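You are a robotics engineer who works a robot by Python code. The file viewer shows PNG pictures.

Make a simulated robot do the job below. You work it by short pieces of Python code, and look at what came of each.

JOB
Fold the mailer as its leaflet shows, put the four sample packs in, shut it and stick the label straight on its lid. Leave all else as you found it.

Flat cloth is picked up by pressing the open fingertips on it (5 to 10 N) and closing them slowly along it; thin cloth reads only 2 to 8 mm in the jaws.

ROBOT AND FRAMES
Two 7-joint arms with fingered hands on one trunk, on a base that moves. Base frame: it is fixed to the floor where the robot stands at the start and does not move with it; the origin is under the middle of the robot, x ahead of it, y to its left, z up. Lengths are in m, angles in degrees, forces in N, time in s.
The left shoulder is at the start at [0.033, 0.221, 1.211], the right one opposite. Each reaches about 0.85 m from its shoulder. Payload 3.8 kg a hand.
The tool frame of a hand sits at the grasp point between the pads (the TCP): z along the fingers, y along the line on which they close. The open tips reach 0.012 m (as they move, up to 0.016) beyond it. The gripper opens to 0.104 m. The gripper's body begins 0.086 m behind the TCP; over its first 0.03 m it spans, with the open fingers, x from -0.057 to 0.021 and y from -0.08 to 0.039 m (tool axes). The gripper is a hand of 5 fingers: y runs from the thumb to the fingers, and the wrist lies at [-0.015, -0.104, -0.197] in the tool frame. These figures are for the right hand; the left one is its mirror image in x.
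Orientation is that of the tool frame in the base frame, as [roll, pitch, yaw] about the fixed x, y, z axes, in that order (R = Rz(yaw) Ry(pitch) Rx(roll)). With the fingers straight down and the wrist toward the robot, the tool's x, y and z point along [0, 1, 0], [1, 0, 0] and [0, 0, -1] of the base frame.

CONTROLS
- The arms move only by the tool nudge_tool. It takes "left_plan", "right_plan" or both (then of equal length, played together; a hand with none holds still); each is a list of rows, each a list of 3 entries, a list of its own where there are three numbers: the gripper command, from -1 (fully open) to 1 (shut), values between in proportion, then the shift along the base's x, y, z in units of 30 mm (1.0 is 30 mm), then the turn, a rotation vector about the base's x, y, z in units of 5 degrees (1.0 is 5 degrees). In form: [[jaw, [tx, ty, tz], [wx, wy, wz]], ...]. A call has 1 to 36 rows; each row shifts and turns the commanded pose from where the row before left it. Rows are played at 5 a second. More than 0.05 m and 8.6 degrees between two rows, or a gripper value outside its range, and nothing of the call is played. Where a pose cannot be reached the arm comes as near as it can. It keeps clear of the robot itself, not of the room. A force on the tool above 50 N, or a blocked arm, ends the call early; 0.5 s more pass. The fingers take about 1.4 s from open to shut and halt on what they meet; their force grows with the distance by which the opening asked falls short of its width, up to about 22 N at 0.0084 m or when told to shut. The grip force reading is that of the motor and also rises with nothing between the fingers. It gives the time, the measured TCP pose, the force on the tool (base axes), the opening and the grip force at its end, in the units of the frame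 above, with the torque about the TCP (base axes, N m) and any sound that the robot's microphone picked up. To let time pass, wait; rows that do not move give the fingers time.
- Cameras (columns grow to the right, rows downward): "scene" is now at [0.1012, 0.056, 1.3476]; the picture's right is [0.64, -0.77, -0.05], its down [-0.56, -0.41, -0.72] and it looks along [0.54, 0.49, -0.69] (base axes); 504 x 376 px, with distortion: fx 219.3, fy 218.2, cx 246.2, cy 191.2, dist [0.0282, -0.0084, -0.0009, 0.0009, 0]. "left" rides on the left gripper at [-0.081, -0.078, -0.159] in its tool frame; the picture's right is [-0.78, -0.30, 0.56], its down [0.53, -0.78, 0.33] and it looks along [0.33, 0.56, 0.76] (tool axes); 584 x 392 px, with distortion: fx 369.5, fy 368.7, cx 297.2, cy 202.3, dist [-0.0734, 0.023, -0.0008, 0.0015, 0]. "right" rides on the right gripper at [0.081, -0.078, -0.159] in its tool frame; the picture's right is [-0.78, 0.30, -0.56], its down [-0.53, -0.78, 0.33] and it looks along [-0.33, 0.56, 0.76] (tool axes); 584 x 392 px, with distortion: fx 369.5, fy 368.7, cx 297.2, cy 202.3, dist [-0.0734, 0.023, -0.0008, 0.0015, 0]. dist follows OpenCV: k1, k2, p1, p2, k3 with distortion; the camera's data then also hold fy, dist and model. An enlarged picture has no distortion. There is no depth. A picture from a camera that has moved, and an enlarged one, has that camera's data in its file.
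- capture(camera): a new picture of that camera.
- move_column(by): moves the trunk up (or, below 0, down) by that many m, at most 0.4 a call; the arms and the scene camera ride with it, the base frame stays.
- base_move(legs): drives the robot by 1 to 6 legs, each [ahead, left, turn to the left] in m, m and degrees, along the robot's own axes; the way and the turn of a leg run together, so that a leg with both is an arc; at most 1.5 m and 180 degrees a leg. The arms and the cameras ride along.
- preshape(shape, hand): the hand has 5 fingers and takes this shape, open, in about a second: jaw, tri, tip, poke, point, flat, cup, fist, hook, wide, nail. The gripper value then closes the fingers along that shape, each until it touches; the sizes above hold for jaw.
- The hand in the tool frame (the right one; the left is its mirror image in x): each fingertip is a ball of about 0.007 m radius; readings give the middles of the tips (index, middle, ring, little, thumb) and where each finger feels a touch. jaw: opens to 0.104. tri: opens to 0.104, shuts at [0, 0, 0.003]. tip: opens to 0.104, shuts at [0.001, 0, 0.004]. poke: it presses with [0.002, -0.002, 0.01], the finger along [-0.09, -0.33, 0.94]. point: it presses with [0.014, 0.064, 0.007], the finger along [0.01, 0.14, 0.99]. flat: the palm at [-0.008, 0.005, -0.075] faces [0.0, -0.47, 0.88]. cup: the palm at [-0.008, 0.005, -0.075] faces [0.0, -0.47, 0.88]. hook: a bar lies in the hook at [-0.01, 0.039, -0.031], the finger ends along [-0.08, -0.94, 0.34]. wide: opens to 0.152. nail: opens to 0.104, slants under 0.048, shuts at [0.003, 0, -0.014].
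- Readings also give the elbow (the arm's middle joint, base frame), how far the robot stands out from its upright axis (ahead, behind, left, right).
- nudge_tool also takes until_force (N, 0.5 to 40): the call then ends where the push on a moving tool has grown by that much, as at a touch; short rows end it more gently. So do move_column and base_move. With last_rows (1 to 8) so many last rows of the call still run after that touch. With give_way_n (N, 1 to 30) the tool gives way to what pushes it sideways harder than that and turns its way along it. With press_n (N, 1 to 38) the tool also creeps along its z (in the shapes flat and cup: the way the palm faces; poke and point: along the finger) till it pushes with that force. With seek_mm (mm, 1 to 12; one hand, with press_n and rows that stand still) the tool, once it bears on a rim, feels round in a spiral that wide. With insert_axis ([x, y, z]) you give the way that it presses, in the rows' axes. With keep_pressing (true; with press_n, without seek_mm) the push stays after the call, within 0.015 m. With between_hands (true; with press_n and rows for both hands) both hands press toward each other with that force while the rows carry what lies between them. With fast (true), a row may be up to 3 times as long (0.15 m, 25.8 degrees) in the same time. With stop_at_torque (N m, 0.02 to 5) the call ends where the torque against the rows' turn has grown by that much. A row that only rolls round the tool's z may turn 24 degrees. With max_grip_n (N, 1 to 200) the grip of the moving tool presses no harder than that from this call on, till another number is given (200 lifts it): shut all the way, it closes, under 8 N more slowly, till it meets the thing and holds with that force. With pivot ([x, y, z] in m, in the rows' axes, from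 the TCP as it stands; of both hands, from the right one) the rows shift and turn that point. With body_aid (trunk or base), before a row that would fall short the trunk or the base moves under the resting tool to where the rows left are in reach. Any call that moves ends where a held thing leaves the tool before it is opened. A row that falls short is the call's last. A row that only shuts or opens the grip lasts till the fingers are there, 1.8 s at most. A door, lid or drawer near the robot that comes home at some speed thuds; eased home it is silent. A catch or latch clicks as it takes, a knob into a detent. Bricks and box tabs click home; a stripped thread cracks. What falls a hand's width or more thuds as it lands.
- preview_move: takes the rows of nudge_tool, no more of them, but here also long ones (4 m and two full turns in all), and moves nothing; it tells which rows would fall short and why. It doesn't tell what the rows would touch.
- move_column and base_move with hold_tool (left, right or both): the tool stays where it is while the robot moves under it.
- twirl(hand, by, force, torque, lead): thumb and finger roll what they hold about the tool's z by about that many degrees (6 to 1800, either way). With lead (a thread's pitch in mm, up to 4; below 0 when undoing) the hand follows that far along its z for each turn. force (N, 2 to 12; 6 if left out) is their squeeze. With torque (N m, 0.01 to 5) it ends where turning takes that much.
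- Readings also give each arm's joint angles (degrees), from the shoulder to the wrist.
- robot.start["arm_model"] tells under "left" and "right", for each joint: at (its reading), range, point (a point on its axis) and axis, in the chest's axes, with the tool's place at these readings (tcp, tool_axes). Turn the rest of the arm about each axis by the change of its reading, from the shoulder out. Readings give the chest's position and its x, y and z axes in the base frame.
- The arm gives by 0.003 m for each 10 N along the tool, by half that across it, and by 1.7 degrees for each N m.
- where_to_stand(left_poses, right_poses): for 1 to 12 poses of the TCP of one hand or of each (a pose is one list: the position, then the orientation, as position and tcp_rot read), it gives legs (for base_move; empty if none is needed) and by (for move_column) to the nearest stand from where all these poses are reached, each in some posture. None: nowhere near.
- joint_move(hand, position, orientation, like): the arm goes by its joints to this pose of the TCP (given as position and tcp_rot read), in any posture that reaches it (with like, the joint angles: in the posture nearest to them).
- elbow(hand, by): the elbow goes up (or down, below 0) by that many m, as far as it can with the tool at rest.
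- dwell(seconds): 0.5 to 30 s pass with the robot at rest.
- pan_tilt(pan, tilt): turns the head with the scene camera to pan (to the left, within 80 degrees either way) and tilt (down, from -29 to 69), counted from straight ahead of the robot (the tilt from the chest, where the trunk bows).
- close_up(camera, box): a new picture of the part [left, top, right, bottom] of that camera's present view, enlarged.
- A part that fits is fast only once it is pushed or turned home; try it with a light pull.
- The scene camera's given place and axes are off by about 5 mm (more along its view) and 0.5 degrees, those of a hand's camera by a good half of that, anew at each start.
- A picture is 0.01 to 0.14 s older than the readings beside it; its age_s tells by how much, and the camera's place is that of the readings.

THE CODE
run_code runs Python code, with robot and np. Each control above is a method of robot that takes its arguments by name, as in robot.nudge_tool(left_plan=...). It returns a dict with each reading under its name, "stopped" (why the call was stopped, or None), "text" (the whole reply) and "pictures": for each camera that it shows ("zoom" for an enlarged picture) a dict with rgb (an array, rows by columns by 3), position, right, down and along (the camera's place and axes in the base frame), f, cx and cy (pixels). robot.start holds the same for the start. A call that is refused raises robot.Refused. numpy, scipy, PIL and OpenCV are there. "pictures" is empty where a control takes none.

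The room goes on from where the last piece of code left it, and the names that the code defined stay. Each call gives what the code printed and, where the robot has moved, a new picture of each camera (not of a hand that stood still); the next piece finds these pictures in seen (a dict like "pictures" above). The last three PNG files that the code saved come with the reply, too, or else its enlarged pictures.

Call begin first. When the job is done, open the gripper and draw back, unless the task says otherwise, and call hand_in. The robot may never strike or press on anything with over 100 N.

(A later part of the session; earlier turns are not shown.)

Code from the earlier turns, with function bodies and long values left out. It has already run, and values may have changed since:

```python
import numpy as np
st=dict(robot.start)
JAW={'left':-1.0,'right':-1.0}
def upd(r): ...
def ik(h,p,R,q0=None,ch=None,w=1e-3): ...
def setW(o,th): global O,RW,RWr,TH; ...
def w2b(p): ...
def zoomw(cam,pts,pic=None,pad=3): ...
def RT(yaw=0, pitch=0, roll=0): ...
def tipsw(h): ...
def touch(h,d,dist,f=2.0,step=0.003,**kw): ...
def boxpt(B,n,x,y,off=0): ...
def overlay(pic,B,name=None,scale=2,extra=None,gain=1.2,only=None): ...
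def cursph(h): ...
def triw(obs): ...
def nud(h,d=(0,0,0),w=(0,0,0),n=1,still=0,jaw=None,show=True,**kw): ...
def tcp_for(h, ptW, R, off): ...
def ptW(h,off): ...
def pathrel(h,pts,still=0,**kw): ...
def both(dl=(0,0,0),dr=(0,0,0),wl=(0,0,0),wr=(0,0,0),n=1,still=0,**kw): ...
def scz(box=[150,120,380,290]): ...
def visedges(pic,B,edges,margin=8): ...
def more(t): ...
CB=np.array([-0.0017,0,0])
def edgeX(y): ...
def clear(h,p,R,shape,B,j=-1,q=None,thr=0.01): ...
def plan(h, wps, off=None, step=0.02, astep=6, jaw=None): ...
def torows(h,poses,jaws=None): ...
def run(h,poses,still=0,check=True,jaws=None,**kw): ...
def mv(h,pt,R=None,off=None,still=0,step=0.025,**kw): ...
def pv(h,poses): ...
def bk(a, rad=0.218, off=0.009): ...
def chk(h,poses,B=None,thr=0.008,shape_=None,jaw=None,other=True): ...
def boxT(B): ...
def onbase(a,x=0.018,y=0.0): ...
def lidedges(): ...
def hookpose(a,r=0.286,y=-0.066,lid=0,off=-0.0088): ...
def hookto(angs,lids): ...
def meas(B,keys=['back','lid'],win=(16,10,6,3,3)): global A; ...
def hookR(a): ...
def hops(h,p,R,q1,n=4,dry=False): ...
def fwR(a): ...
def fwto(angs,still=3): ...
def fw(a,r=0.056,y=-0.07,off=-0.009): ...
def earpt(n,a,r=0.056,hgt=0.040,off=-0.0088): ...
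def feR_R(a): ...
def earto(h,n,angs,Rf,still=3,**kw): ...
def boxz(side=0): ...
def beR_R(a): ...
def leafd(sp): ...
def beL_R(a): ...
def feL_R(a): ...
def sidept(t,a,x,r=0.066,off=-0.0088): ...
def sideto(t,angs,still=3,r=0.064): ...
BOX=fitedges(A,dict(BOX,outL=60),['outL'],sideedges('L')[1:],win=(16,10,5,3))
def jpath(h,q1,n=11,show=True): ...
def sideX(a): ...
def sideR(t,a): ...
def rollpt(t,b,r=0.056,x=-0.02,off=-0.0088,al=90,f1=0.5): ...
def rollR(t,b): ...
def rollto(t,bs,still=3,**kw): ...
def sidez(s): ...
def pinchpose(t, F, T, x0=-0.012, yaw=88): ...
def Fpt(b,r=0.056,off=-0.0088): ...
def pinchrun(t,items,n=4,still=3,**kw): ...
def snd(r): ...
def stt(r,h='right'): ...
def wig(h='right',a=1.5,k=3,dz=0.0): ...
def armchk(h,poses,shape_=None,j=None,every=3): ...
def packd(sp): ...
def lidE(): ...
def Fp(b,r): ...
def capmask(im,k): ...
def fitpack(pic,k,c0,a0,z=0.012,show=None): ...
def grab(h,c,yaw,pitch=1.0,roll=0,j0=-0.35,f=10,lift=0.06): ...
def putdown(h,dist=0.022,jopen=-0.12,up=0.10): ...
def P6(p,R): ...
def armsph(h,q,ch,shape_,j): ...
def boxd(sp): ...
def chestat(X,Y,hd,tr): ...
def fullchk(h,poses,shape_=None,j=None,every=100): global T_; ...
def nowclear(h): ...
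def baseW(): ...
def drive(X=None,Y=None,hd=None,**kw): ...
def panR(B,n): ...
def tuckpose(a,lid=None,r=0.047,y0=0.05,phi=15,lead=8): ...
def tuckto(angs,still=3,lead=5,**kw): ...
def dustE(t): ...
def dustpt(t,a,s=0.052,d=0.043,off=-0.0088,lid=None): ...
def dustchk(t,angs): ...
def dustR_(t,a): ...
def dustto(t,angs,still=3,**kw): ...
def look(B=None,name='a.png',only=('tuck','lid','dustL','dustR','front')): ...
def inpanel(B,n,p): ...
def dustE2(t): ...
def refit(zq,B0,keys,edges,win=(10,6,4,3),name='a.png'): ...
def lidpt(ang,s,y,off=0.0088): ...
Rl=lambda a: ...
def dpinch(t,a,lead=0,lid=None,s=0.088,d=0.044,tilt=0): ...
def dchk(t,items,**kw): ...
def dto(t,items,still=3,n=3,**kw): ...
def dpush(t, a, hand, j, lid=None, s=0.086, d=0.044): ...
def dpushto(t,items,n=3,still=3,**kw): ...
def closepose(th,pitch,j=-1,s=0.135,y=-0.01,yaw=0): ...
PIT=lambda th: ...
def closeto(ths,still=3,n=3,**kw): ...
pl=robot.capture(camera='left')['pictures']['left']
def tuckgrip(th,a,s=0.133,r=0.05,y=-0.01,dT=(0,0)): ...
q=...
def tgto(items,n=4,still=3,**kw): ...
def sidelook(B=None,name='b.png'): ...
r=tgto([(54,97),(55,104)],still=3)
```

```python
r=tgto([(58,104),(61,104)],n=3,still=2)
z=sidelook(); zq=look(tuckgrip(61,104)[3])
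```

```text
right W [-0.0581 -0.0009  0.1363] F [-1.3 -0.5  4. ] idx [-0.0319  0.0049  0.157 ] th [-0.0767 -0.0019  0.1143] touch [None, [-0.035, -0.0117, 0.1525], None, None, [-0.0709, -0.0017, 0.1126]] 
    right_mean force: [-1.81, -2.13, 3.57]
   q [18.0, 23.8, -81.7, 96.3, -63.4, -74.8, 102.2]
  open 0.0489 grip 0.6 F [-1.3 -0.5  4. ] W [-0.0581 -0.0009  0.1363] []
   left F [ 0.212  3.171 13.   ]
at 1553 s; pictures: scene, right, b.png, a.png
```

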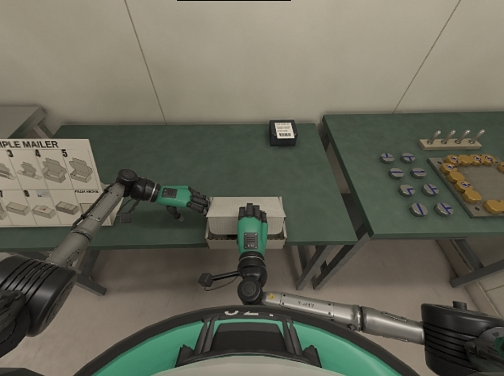

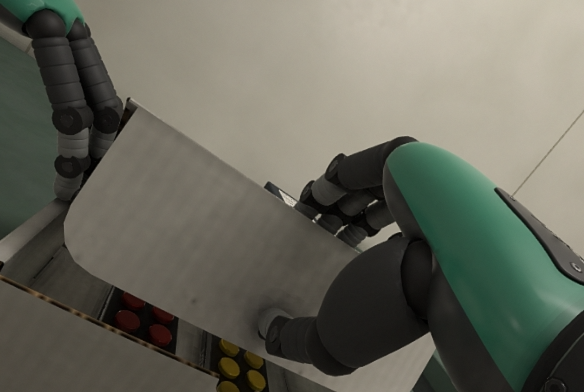

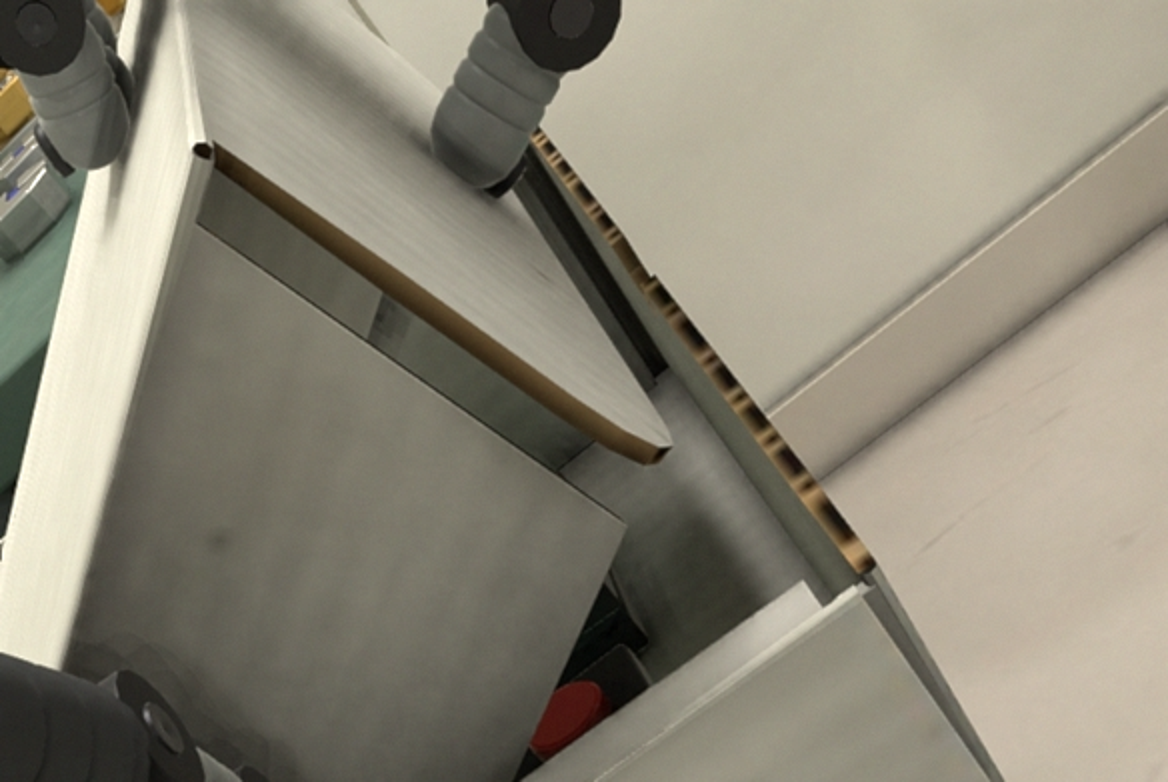

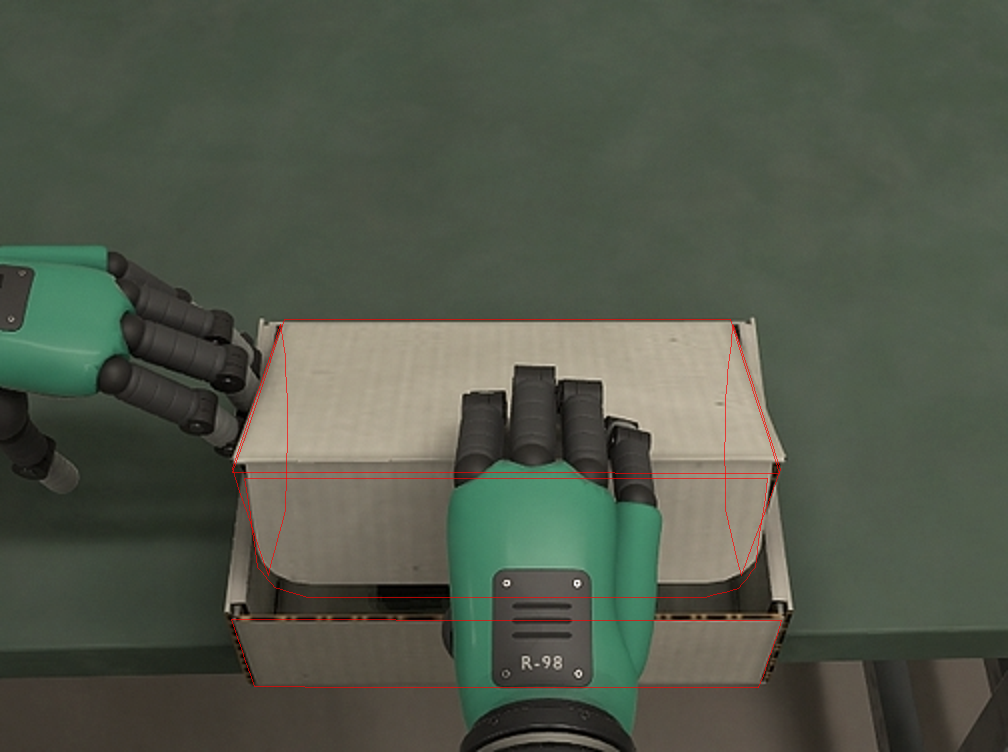

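```python
r=tgto([(64,103),(66.5,102)],n=3,still=2)
r=tgto([(69,101)],n=3,still=2,r=0.046)
z=sidelook(); zq=look(tuckgrip(69,101)[3])
```

```text
right W [-0.062  -0.0016  0.1229] F [-1.2 -0.1  5.9] idx [-0.0367  0.0034  0.1465] th [-0.0793 -0.002   0.1002] touch [[-0.0403, 0.0048, 0.1417], [-0.0402, -0.0128, 0.1411], None, [-0.0544, -0.0454, 0.1496], [-0.0727, -0.002, 0.0982]] 
    right_mean force: [-1.58, -0.44, 5.69]
   q [17.1, 21.9, -83.6, 90.2, -70.2, -76.6, 108.2]
  open 0.0496 grip 1.2 F [-1.2 -0.1  5.9] W [-0.062  -0.0016  0.1229] []
   left F [-0.2388  3.4093 11.7   ]
right W [-0.0654 -0.0022  0.1156] F [-2.8  0.2  5.3] idx [-0.0405  0.0031  0.138 ] th [-0.0811 -0.002   0.093 ] touch [[-0.0422, 0.0041, 0.1325], [-0.0431, -0.013, 0.1334], None, None, [-0.0758, -0.0021, 0.0915]] 
    right_mean force: [-1.92, -0.38, 6.31]
   q [16.8, 21.8, -83.7, 89.5, -70.2, -76.3, 108.7]
  open 0.047 grip 3.6 F [-2.8  0.2  5.3] W [-0.0654 -0.0022  0.1156] []
   left F [-1.0888  6.1656 12.2   ]
at 1556 s; pictures: scene, right, b.png, a.png
```

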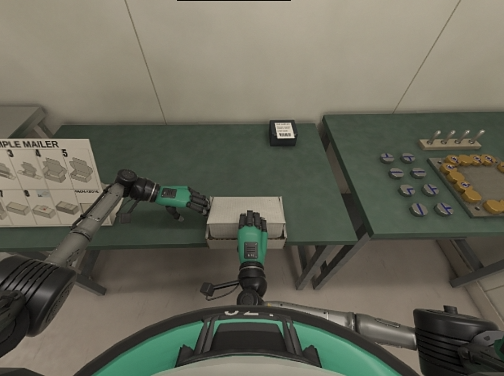

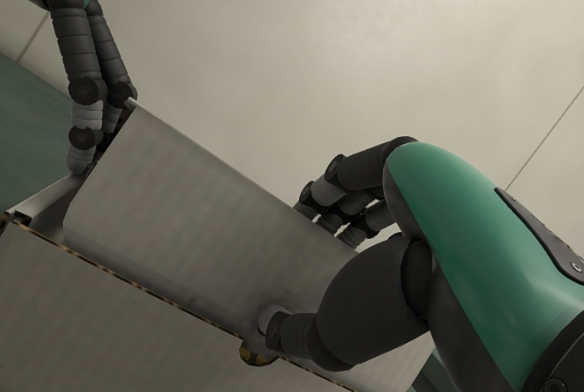

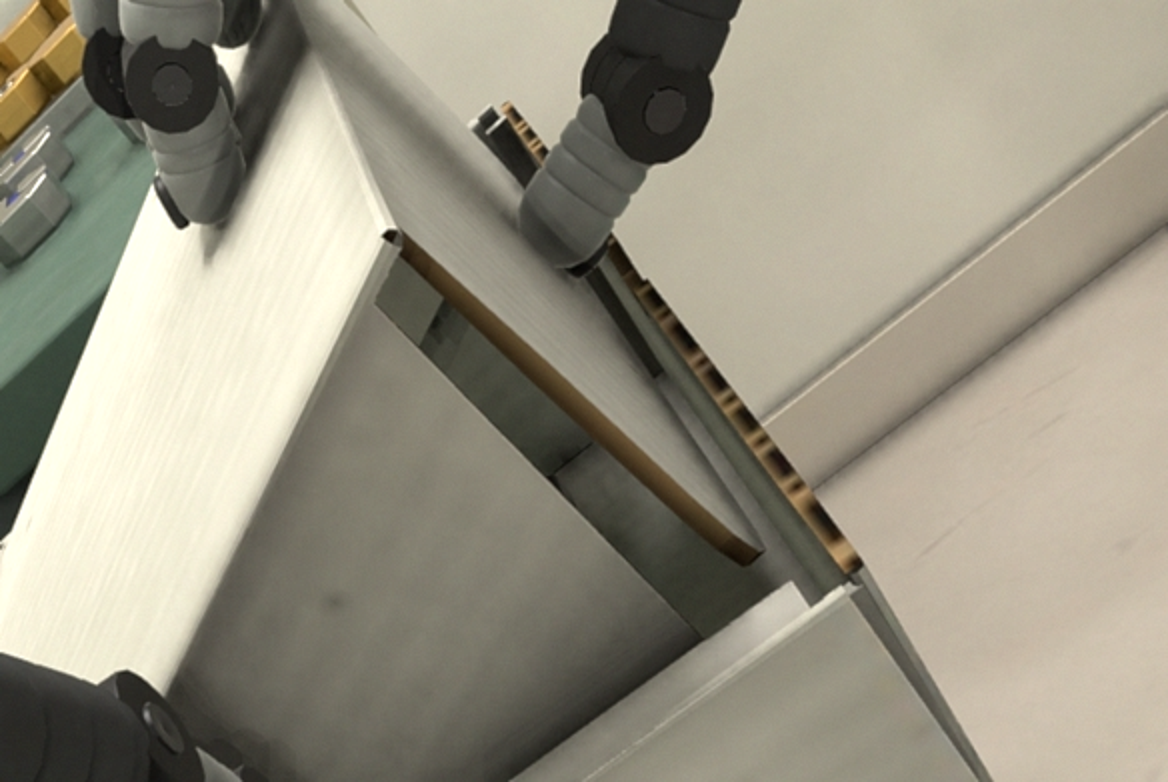

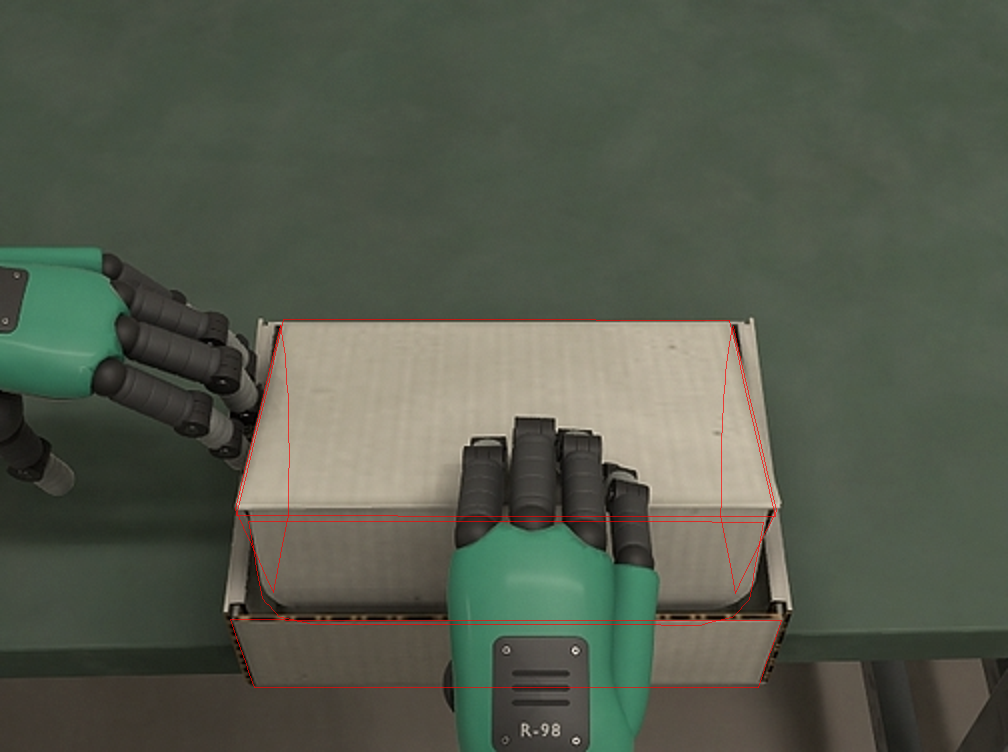

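```python
r=nud('left',(0,0.002,0),n=1,still=2,show=False); print(np.array(r['left_mean force'])@RW,tipsw('left')[:2],np.array(r['right_contact_force'])@RW)
r=tgto([(72,100)],n=3,still=2,r=0.040)
r=tgto([(75,98)],n=3,still=2,r=0.033)
z=sidelook(); zq=look(tuckgrip(75,98)[3])
```

```text
[-1.1556  3.8695 11.41  ] [[-0.0067  0.1213  0.0882]
 [ 0.01    0.1217  0.0891]] [-3.3057  0.4607  3.6   ]
right W [-0.0651 -0.0036  0.111 ] F [-1.3  0.6  1.4] idx [-0.0414  0.0028  0.1315] th [-0.0798 -0.0037  0.09  ] touch [[-0.0439, 0.0014, 0.1264], [-0.0442, -0.015, 0.1263], None, None, [-0.0746, -0.003, 0.0892]] 
    right_mean force: [-0.84, 1.13, 1.5]
   q [17.5, 22.0, -84.7, 89.5, -69.0, -76.6, 109.0]
  open 0.0438 grip 5.2 F [-1.3  0.6  1.4] W [-0.0651 -0.0036  0.111 ] []
   left F [-2.0781  3.5386 12.2   ]
right W [-0.0683 -0.0035  0.1094] F [-0.8  0.8  1.3] idx [-0.0459  0.0027  0.1266] th [-0.0828 -0.0029  0.0918] touch [[-0.0463, 0.0018, 0.1215], [-0.0483, -0.0149, 0.1204], None, None, [-0.0759, -0.003, 0.0905]] 
    right_mean force: [-0.51, 0.42, 1.43]
   q [17.0, 22.5, -83.8, 91.4, -66.0, -75.8, 106.9]
  open 0.038 grip 4.6 F [-0.8  0.8  1.3] W [-0.0683 -0.0035  0.1094] []
   left F [-1.1634  1.7019 12.9   ]
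at 1559 s; pictures: scene, right, b.png, a.png
```

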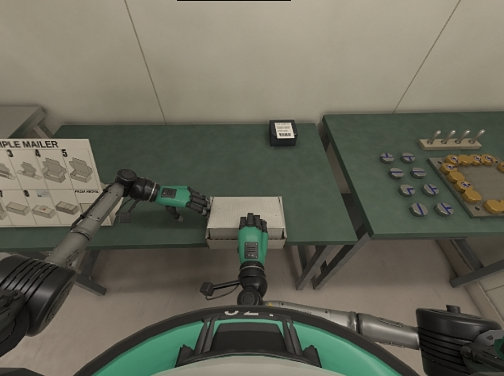

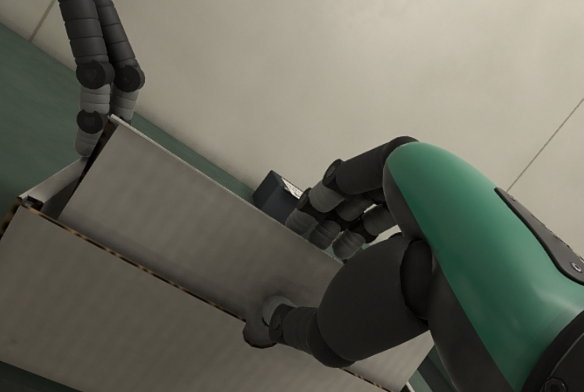

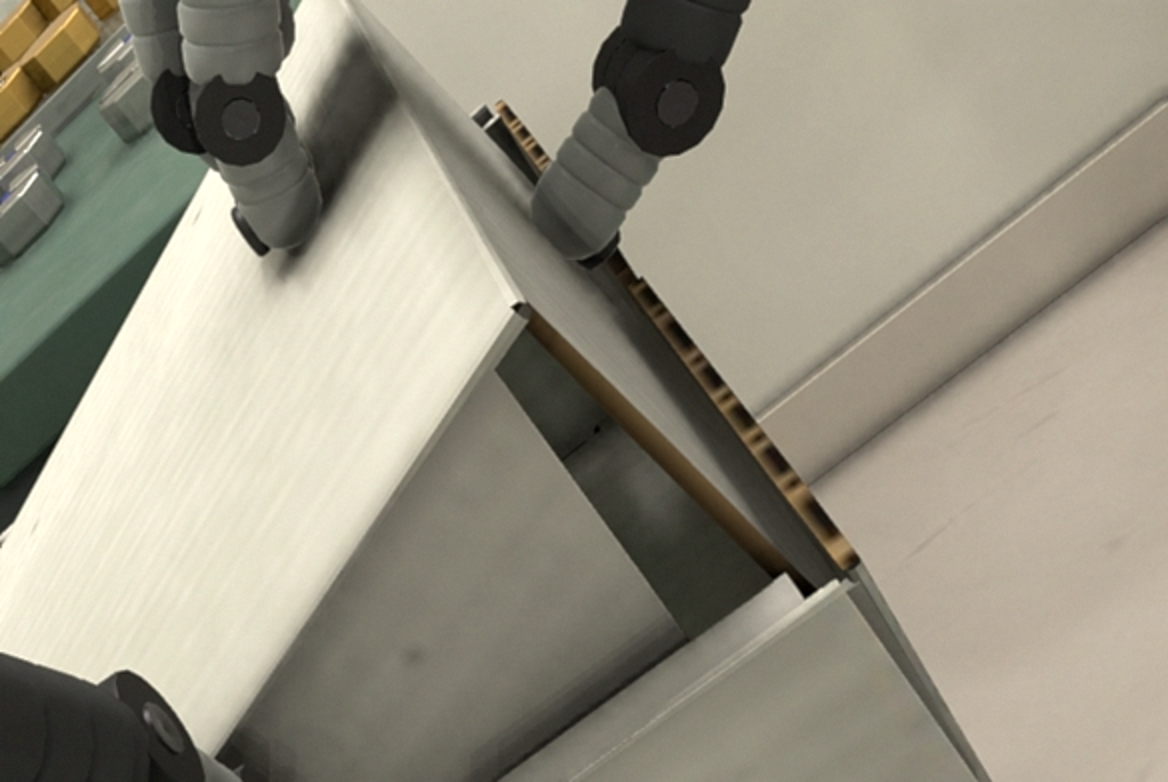

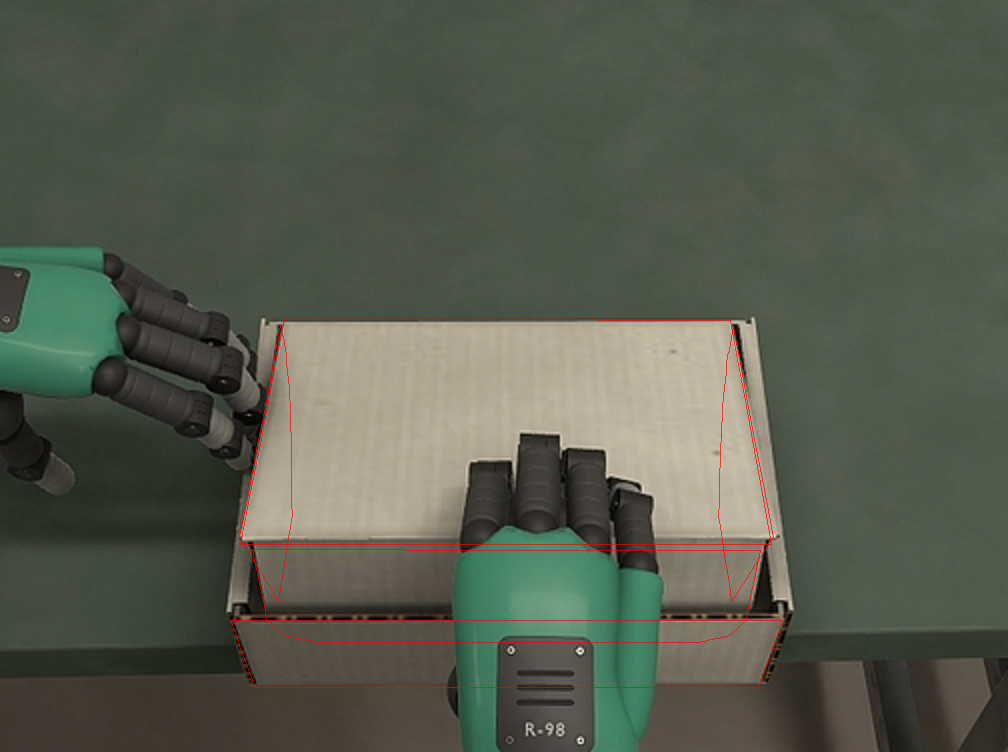

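```python
wps=[closepose(75,pt,j=j,s=0.133)[:2]+(3,) for pt,j in ((35,0.1),(22,-0.2))]
r=run('right',plan('right',wps),jaws=[0.1]*3+[-0.2]*3,still=2); stt(r)
r=nud('left',(0,0.006,0.012),n=3,still=0,show=False); r=nud('left',(0,0.05,0.03),n=4,still=1)
for ths in ([79,83],[86,88],[89.5]):
    r=run('right',plan('right',[closepose(th,15,j=-0.2,s=0.133)[:2]+(3,) for th in ths]),still=3); print(snd(r))
z=sidelook(); zq=look(None)
```

```text
right W [-0.0855 -0.003   0.1148] F [0.5 0.4 2.7] idx [-0.0477  0.0034  0.1265] th [-0.1202 -0.0019  0.0971] touch [None, [-0.0459, -0.018, 0.1174], None, None, None] 
    right_mean force: [0.46, -0.42, 1.14]
   q [17.7, 25.9, -76.1, 106.8, -35.3, -74.7, 85.5]
  open 0.0611 grip 0.0 F [0.5 0.4 2.7] W [-0.0855 -0.003   0.1148] []
left W [-0.001   0.2233  0.1111] F [-0.8  0.4 -0.6] idx [-0.0075  0.1754  0.1225] th [-0.0012  0.2697  0.0932] touch [] 
right W [-0.0911 -0.0023  0.0993] F [-0.6 -0.5  0.4] idx [-0.0522  0.0043  0.1064] th [-0.1277 -0.0013  0.0859] touch [None, [-0.051, -0.015, 0.0974], None, None, None] 
    right_mean force: [-0.05, -0.24, 0.83]
   q [17.7, 25.3, -73.9, 106.2, -27.4, -74.3, 81.7]
[]
right W [-0.0934 -0.0032  0.0915] F [0.3 0.4 1.3] idx [-0.0545  0.0034  0.0986] th [-0.13   -0.0024  0.0781] touch [None, [-0.0536, -0.0143, 0.09], None, None, None] 
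    right_mean force: [0.45, 0.4, 1.0]
   q [17.2, 25.0, -74.2, 104.8, -28.3, -73.3, 82.6]
[]
right W [-0.0939  0.0001  0.085 ] F [0.3 0.9 1.1] idx [-0.055   0.0067  0.0921] th [-0.1304  0.001   0.0716] touch [None, [-0.0553, -0.0104, 0.0833], None, None, None] 
    right_mean force: [-0.14, 0.1, 0.76]
   q [16.9, 24.6, -74.4, 103.4, -28.9, -72.6, 83.3]
[]
at 1570 s; pictures: scene, right, left, b.png, a.png
```

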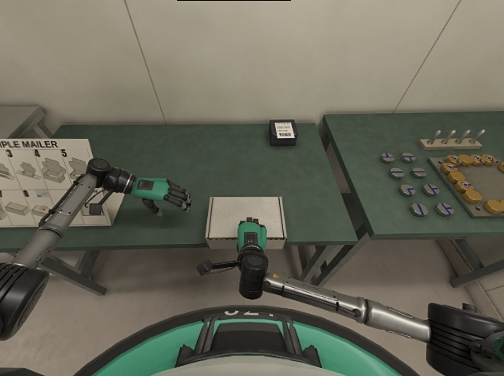

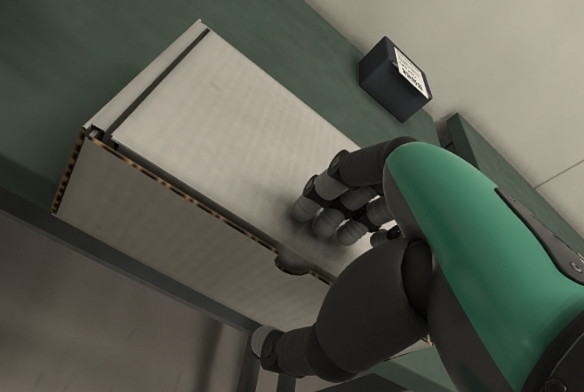

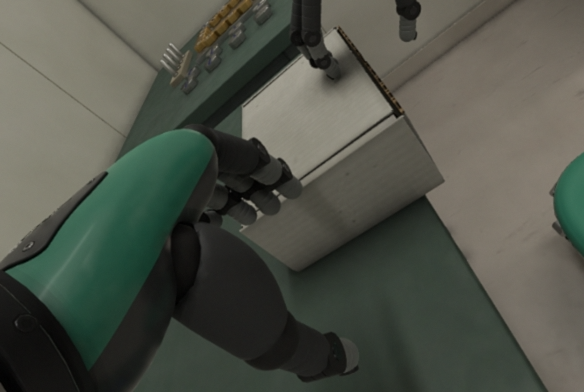

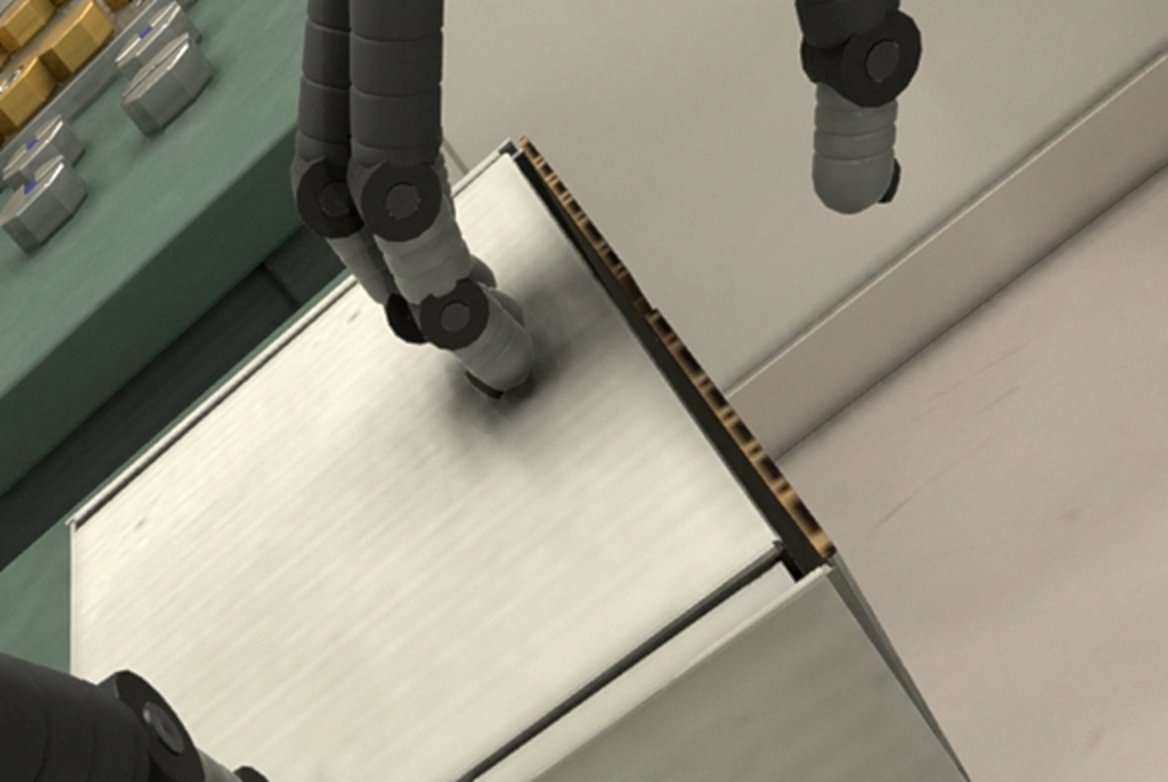

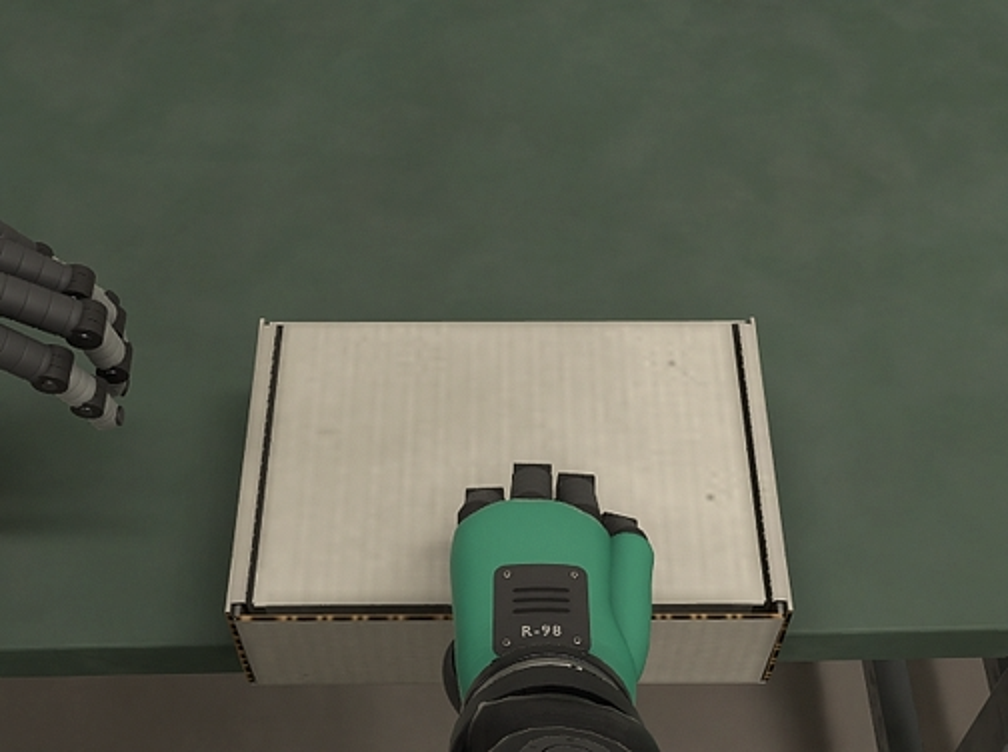

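```python
r=run('right',plan('right',[closepose(89.5,15,j=-0.2,s=0.112)[:2]+(4,)]),still=1)
r=touch('right',(0,0,-1),0.012,f=3.0,step=0.001); stt(r); print(tipsw('right')[:3])
r=upd(robot.dwell(seconds=20)); stt(r); print(r['right_mean force'])
z=sidelook(name='c.png')
r=nud('right',(0,0,0.012),n=6,still=1); r=nud('right',(0,0,0.03),n=4,still=3)
z=sidelook(); zq=look(None)
```

```text
right W [-0.0724 -0.0054  0.0839] F [-0.3  0.8  0.8] idx [-0.0334  0.0008  0.0909] th [-0.1089 -0.0042  0.0705] touch [] 
   q [19.3, 24.0, -73.6, 101.2, -26.4, -71.5, 82.9]
touch stopped in row 9 (right hand): the force on the tool changed by as much as was asked; the commanded pose now lies on the row's line, as far along as the tool got W [-0.0719 -0.0042  0.0797] F [ 1.1037 -0.8496  1.8   ] tips [-0.0329  0.0019  0.0868]
  open 0.061 grip 0.0 F [ 1.1 -0.8  1.8] W [-0.0719 -0.0042  0.0797] ["stopped in row 9 (right hand): the force on the tool changed by as much as was asked; the commanded pose now lies on the row's line, as far along as the tool got"]
[[-0.0329  0.0019  0.0868]
 [-0.0343 -0.0154  0.0851]
 [-0.0352 -0.0318  0.0894]]
  open 0.0609 grip 0.1 F [0.2 0.2 0. ] W [-0.0711 -0.0041  0.0794] []
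[-0.03, -0.03, 0.47]
right W [-0.0721 -0.0033  0.0928] F [-0.5  0.3  0.4] idx [-0.033   0.0028  0.0999] th [-0.1086 -0.002   0.0794] touch [] 
right W [-0.0725 -0.0047  0.1208] F [ 0.8 -0.1 -0.1] idx [-0.0334  0.0014  0.1279] th [-0.109  -0.0033  0.1074] touch [] 
    right_mean force: [-0.44, -0.15, 0.14]
at 1597 s; pictures: scene, right, c.png, b.png, a.png
```

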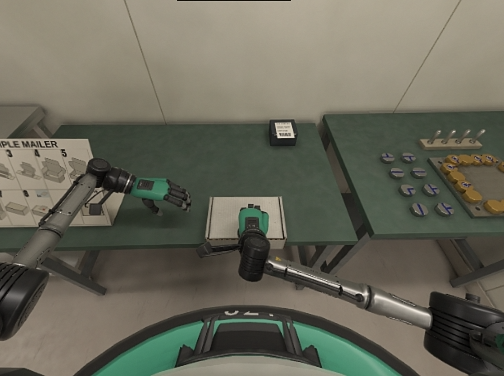

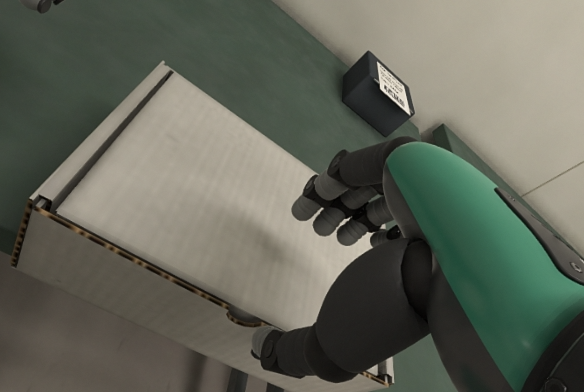

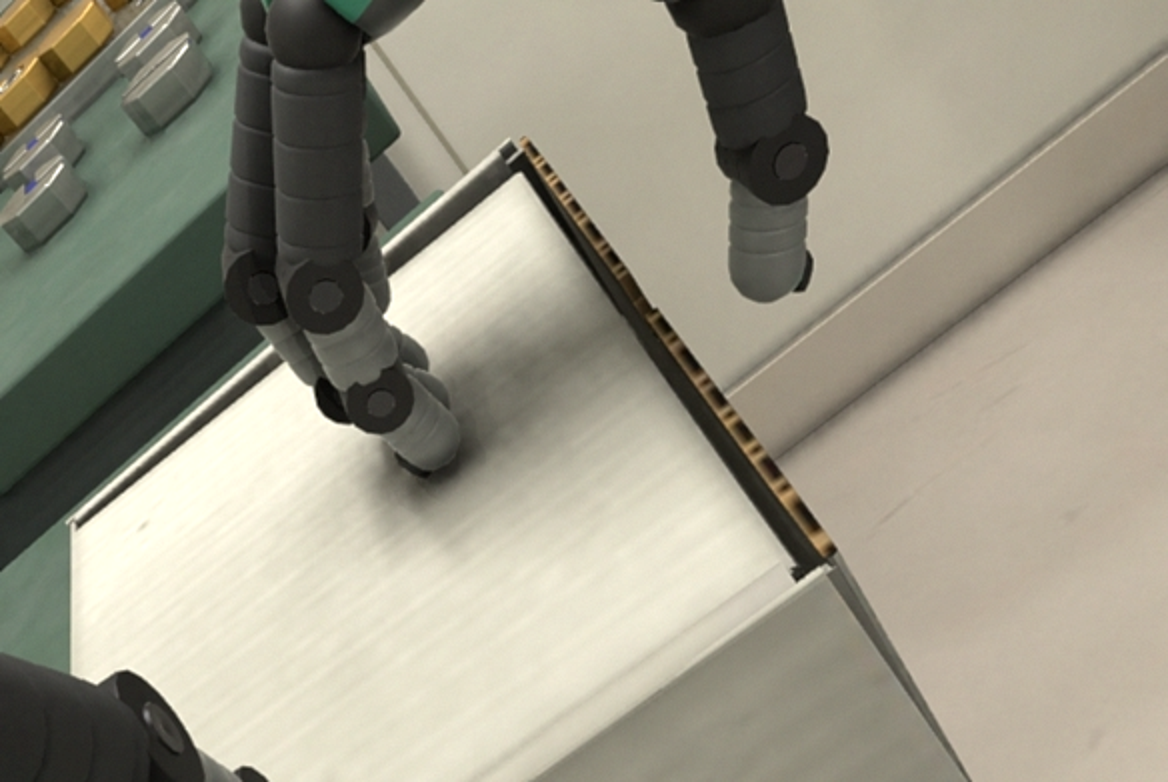

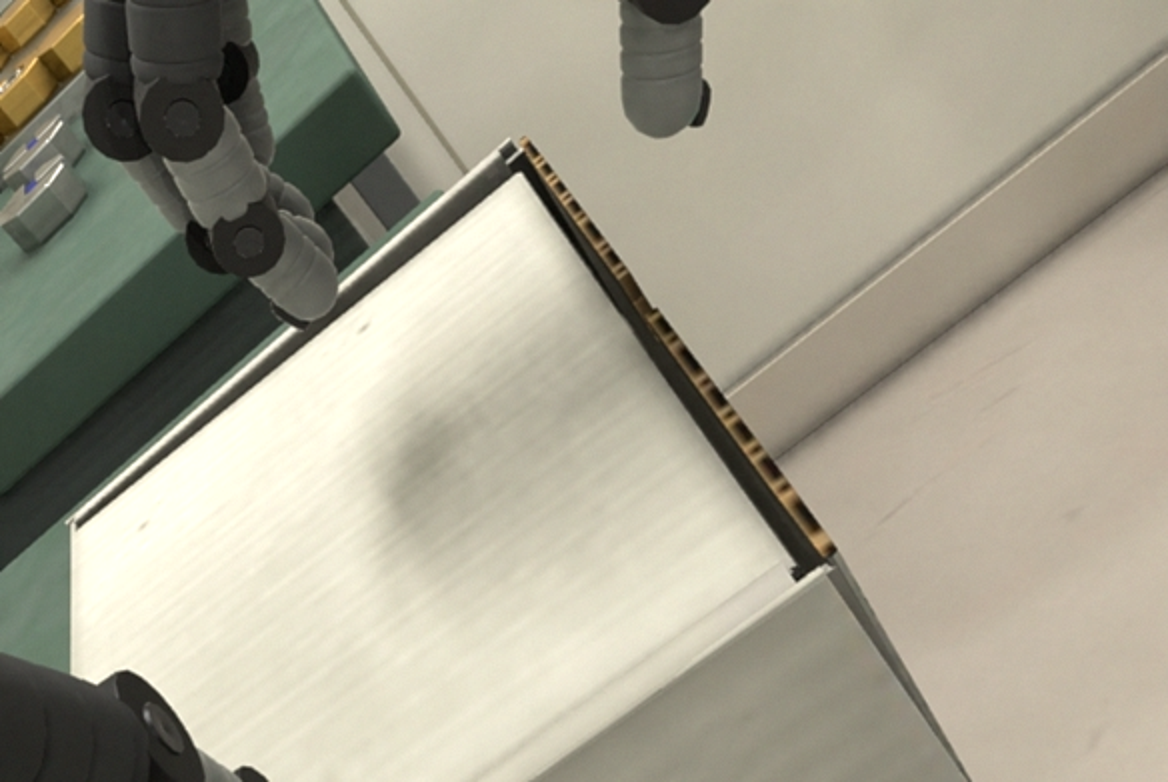

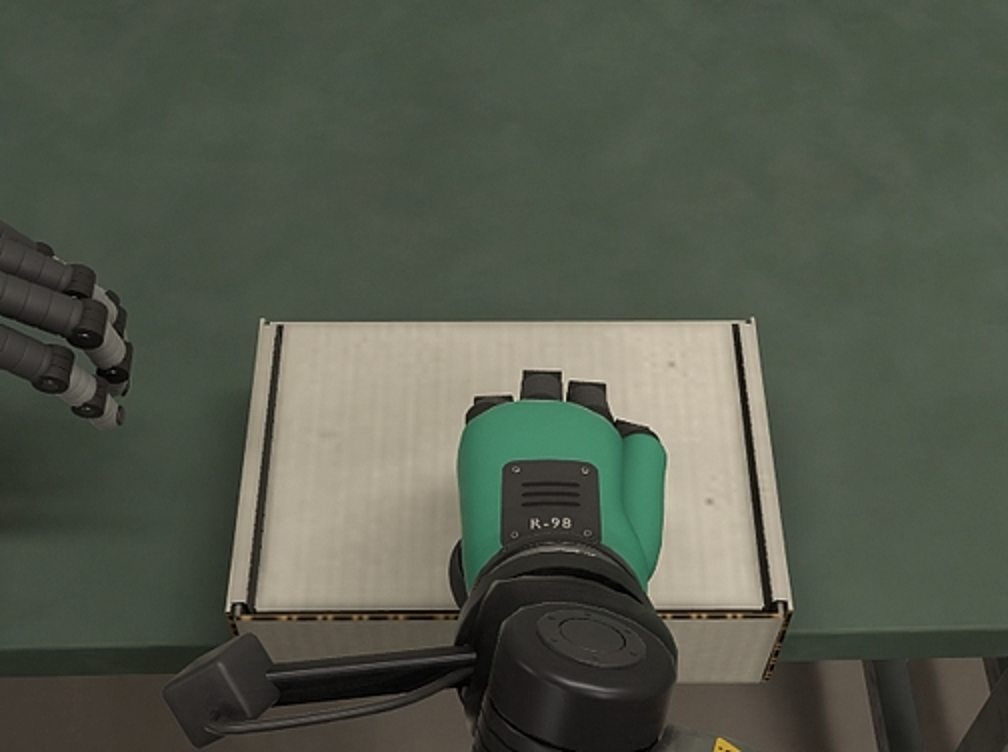

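```python
BOX.update(lid=94,tuck=88,dustL=96,dustR=97)
pr_=plan('right',[((0.0,-0.12,0.17),RT(10,15)),((0.16,-0.22,0.17),RT(15,20))]); fullchk('right',pr_); r=run('right',pr_,still=2)
zd=zoomw('scene',[[0.40,-0.10,0],[0.40,-0.27,0],[0.58,-0.10,0.09],[0.58,-0.27,0.09]]); overlay(zd,None,'a.png',gain=1.3)
pr=robot.capture(camera='right')['pictures']['right']
zr=zoomw('right',[[0.40,-0.10,0],[0.40,-0.27,0],[0.58,-0.10,0.09],[0.58,-0.27,0.09]],pr); overlay(zr,None,'b.png',gain=1.2)
zq=look(BOX,name='c.png',only=('lid','front','strL','strR','outL','outR'))
```

```text
17 [ 0.16 -0.22  0.17] [ 48.  46. -70.  79.  25. -22.  46.] leaf 0.632 box 0.126 elbow [-0.27 -0.42  0.43]
min leaf 0.476 box 0.029 max err 0.0
right W [ 0.1605 -0.2194  0.1692] F [-0.4  0.   0.7] idx [ 0.1955 -0.2029  0.1796] th [ 0.1263 -0.2281  0.1526] touch [] 
    right_mean force: [0.47, 0.38, -0.29]
   q [46.5, 45.6, -68.2, 79.2, 24.9, -22.6, 44.4]
at 1601 s; pictures: scene, right, a.png, b.png, c.png
```

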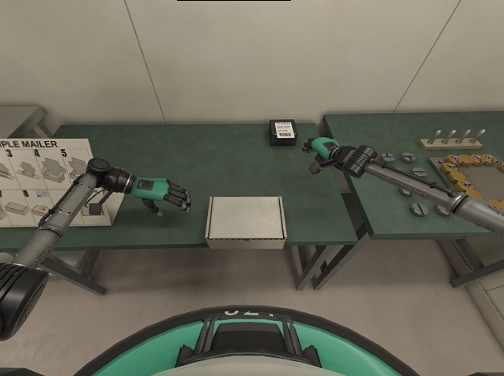

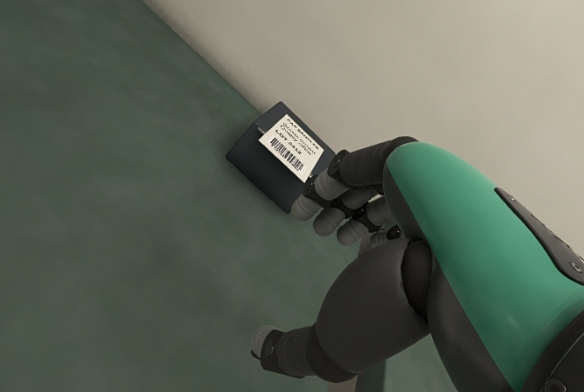

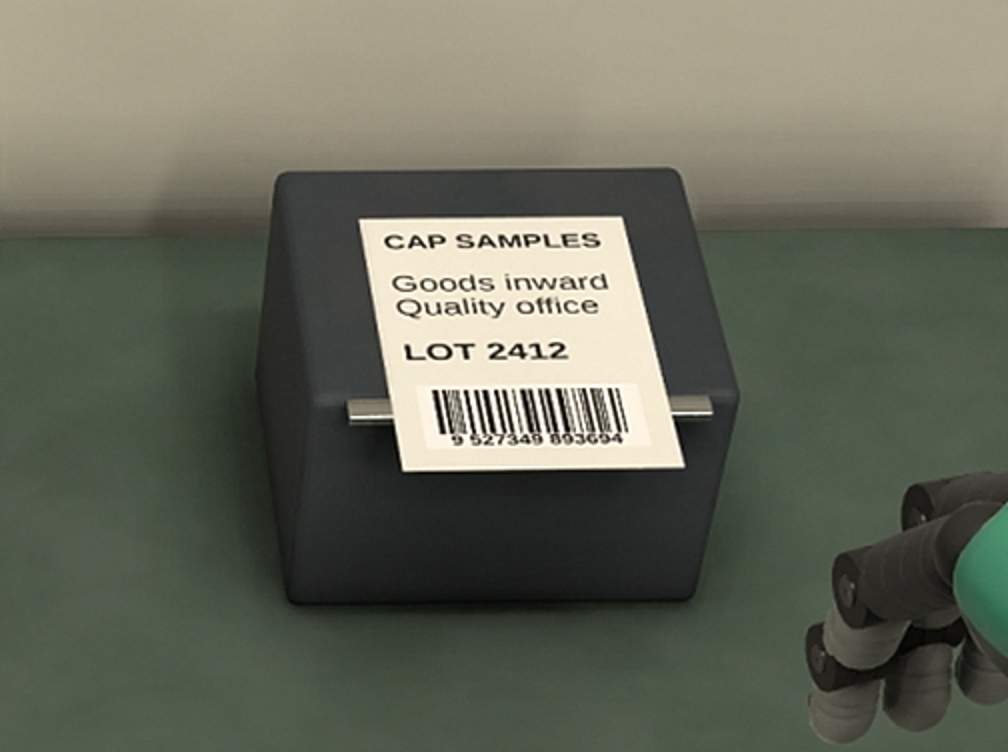

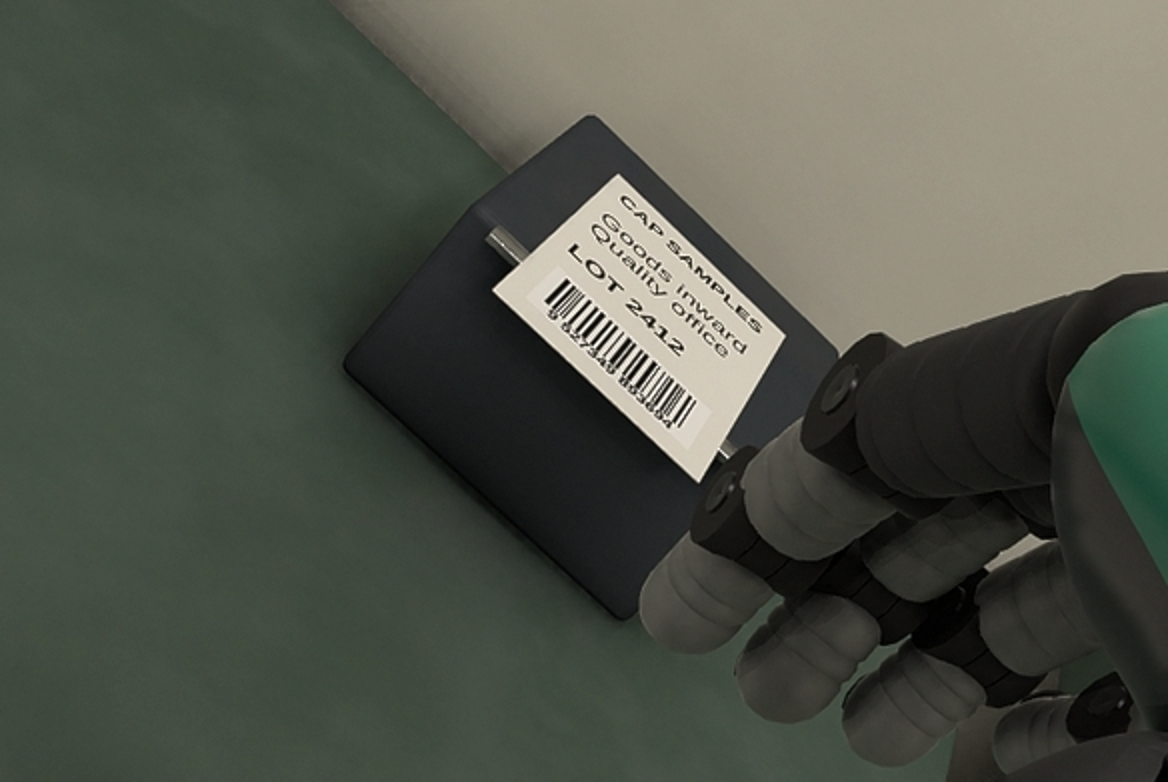

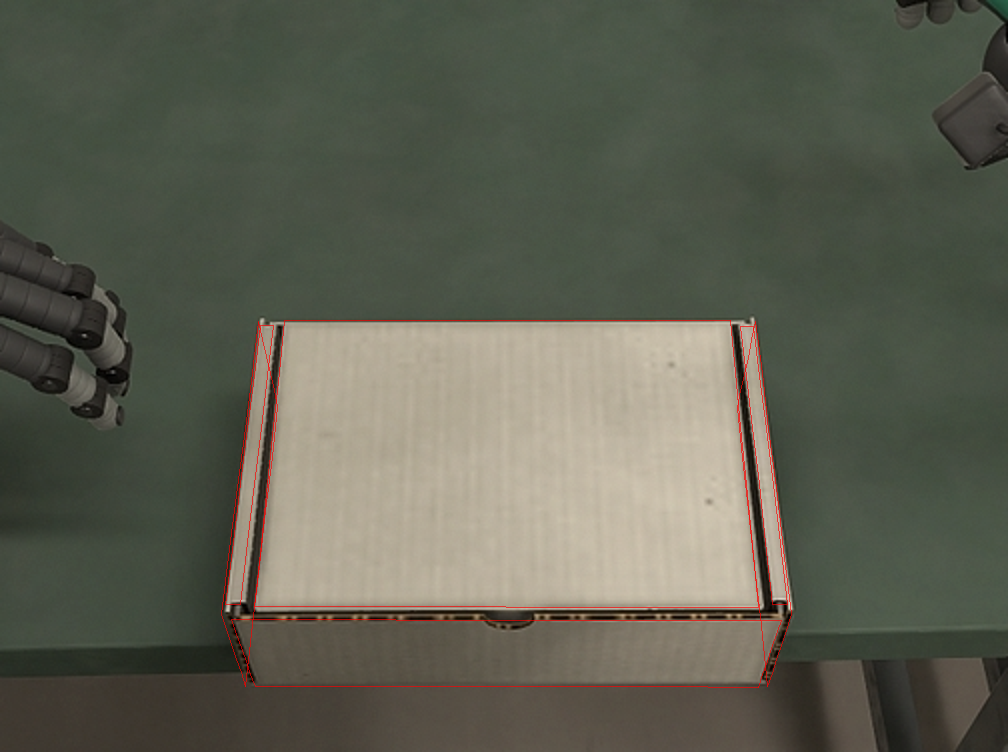

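```python
def tri2(a,b,pa=None,pb=None):
    return triw([(zd if pa is None else pa,(a[0]+0.5)/2-0.5,(a[1]+0.5)/2-0.5),(zr if pb is None else pb,(b[0]+0.5)/2-0.5,(b[1]+0.5)/2-0.5)])
for n,a,b in (('TL',(359,219),(619,174)),('TR',(622,217),(786,336)),('BR',(686,467),(698,483)),('BL',(402,471),(493,290)),('dispBL',(290,602),(345,366)),('dispBR',(695,598),(626,619)),('bar',(348,410),(490,234)),('dispTLback',(280,172),(592,115))):
    print(n,tri2(a,b))
```

```text
TL (array([ 0.5112, -0.1423,  0.0805]), array([0.0008, 0.0008]))
TR (array([ 0.5101, -0.2163,  0.0815]), array([0.0011, 0.0011]))
BR (array([ 0.3982, -0.2186,  0.0818]), array([0.0011, 0.0011]))
BL (array([ 0.4006, -0.1445,  0.0795]), array([0.0004, 0.0004]))
dispBL (array([ 0.4328, -0.1237,  0.008 ]), array([0., 0.]))
dispBR (array([ 0.4181, -0.2351,  0.0209]), array([0.0005, 0.0005]))
bar (array([ 0.4292, -0.1323,  0.0766]), array([0.0013, 0.0013]))
dispTLback (array([ 0.5373, -0.1217,  0.078 ]), array([0.0012, 0.0012]))
at 1601 s; pictures: none, as the robot has not moved
```

```python
j=0.2; OF=[-0.011,(0.0666-0.0515*j)/2,0.004]; Rp=RT(0,35)
pr_=plan('right',[((0.0,-0.14,0.17),RT(8,25)),((-0.115,-0.03,0.14),Rp),((-0.115,-0.004,0.06),Rp),((-0.097,-0.004,0.045),Rp)],OF); chk('right',pr_,thr=0.015,jaw=j); pv('right',pr_)
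r=run('right',pr_,still=1,jaws=[j]*len(pr_))
pr_=plan('right',[((-0.045,-0.004,0.045),Rp)],OF,step=0.004); r=run('right',pr_,still=2); print(snd(r))
r=nud('right',(-0.025,0,0.02),n=3,show=False); r=nud('right',(0,-0.12,0.08),n=6,still=2)
BOX['x']+=0.045
zq=look(BOX,name='c.png',only=('lid','front','strL','strR','outL','outR'))
```

```text
chk 27 {'front': (5.8, (-11, 37, -9), 26), 'tuck': (13.1, (-11, 37, -9), 26)} other hand (187.2, [6.0, 27.0, -16.0], [-6.0, 49.0, 3.0], 26)
27 every row is in reach
right W [-0.1217  0.0063  0.0309] F [-1.4 -0.4  1.1] idx [-0.0962  0.0126  0.0444] th [-0.1437  0.0062  0.0119] touch [None, [-0.0839, -0.0053, 0.0607], None, None, None] 
   q [0.0, 16.5, -69.5, 84.0, -73.9, -63.0, 105.4]
right W [-0.0705  0.0095  0.0344] F [-0.4 -0.3 -0.2] idx [-0.0452  0.0157  0.048 ] th [-0.0925  0.0095  0.0154] touch [None, [-0.0322, -0.0009, 0.0651], None, None, None] 
    right_mean force: [-0.57, -0.41, 0.05]
   q [5.4, 14.0, -67.7, 79.2, -70.4, -59.3, 105.0]
[]
right W [-0.0951 -0.1107  0.1334] F [ 0.4 -0.7  1.2] idx [-0.0697 -0.1045  0.147 ] th [-0.1171 -0.1107  0.1144] touch [] 
    right_mean force: [-0.09, -0.4, 0.37]
at 1612 s; pictures: scene, right, c.png
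```

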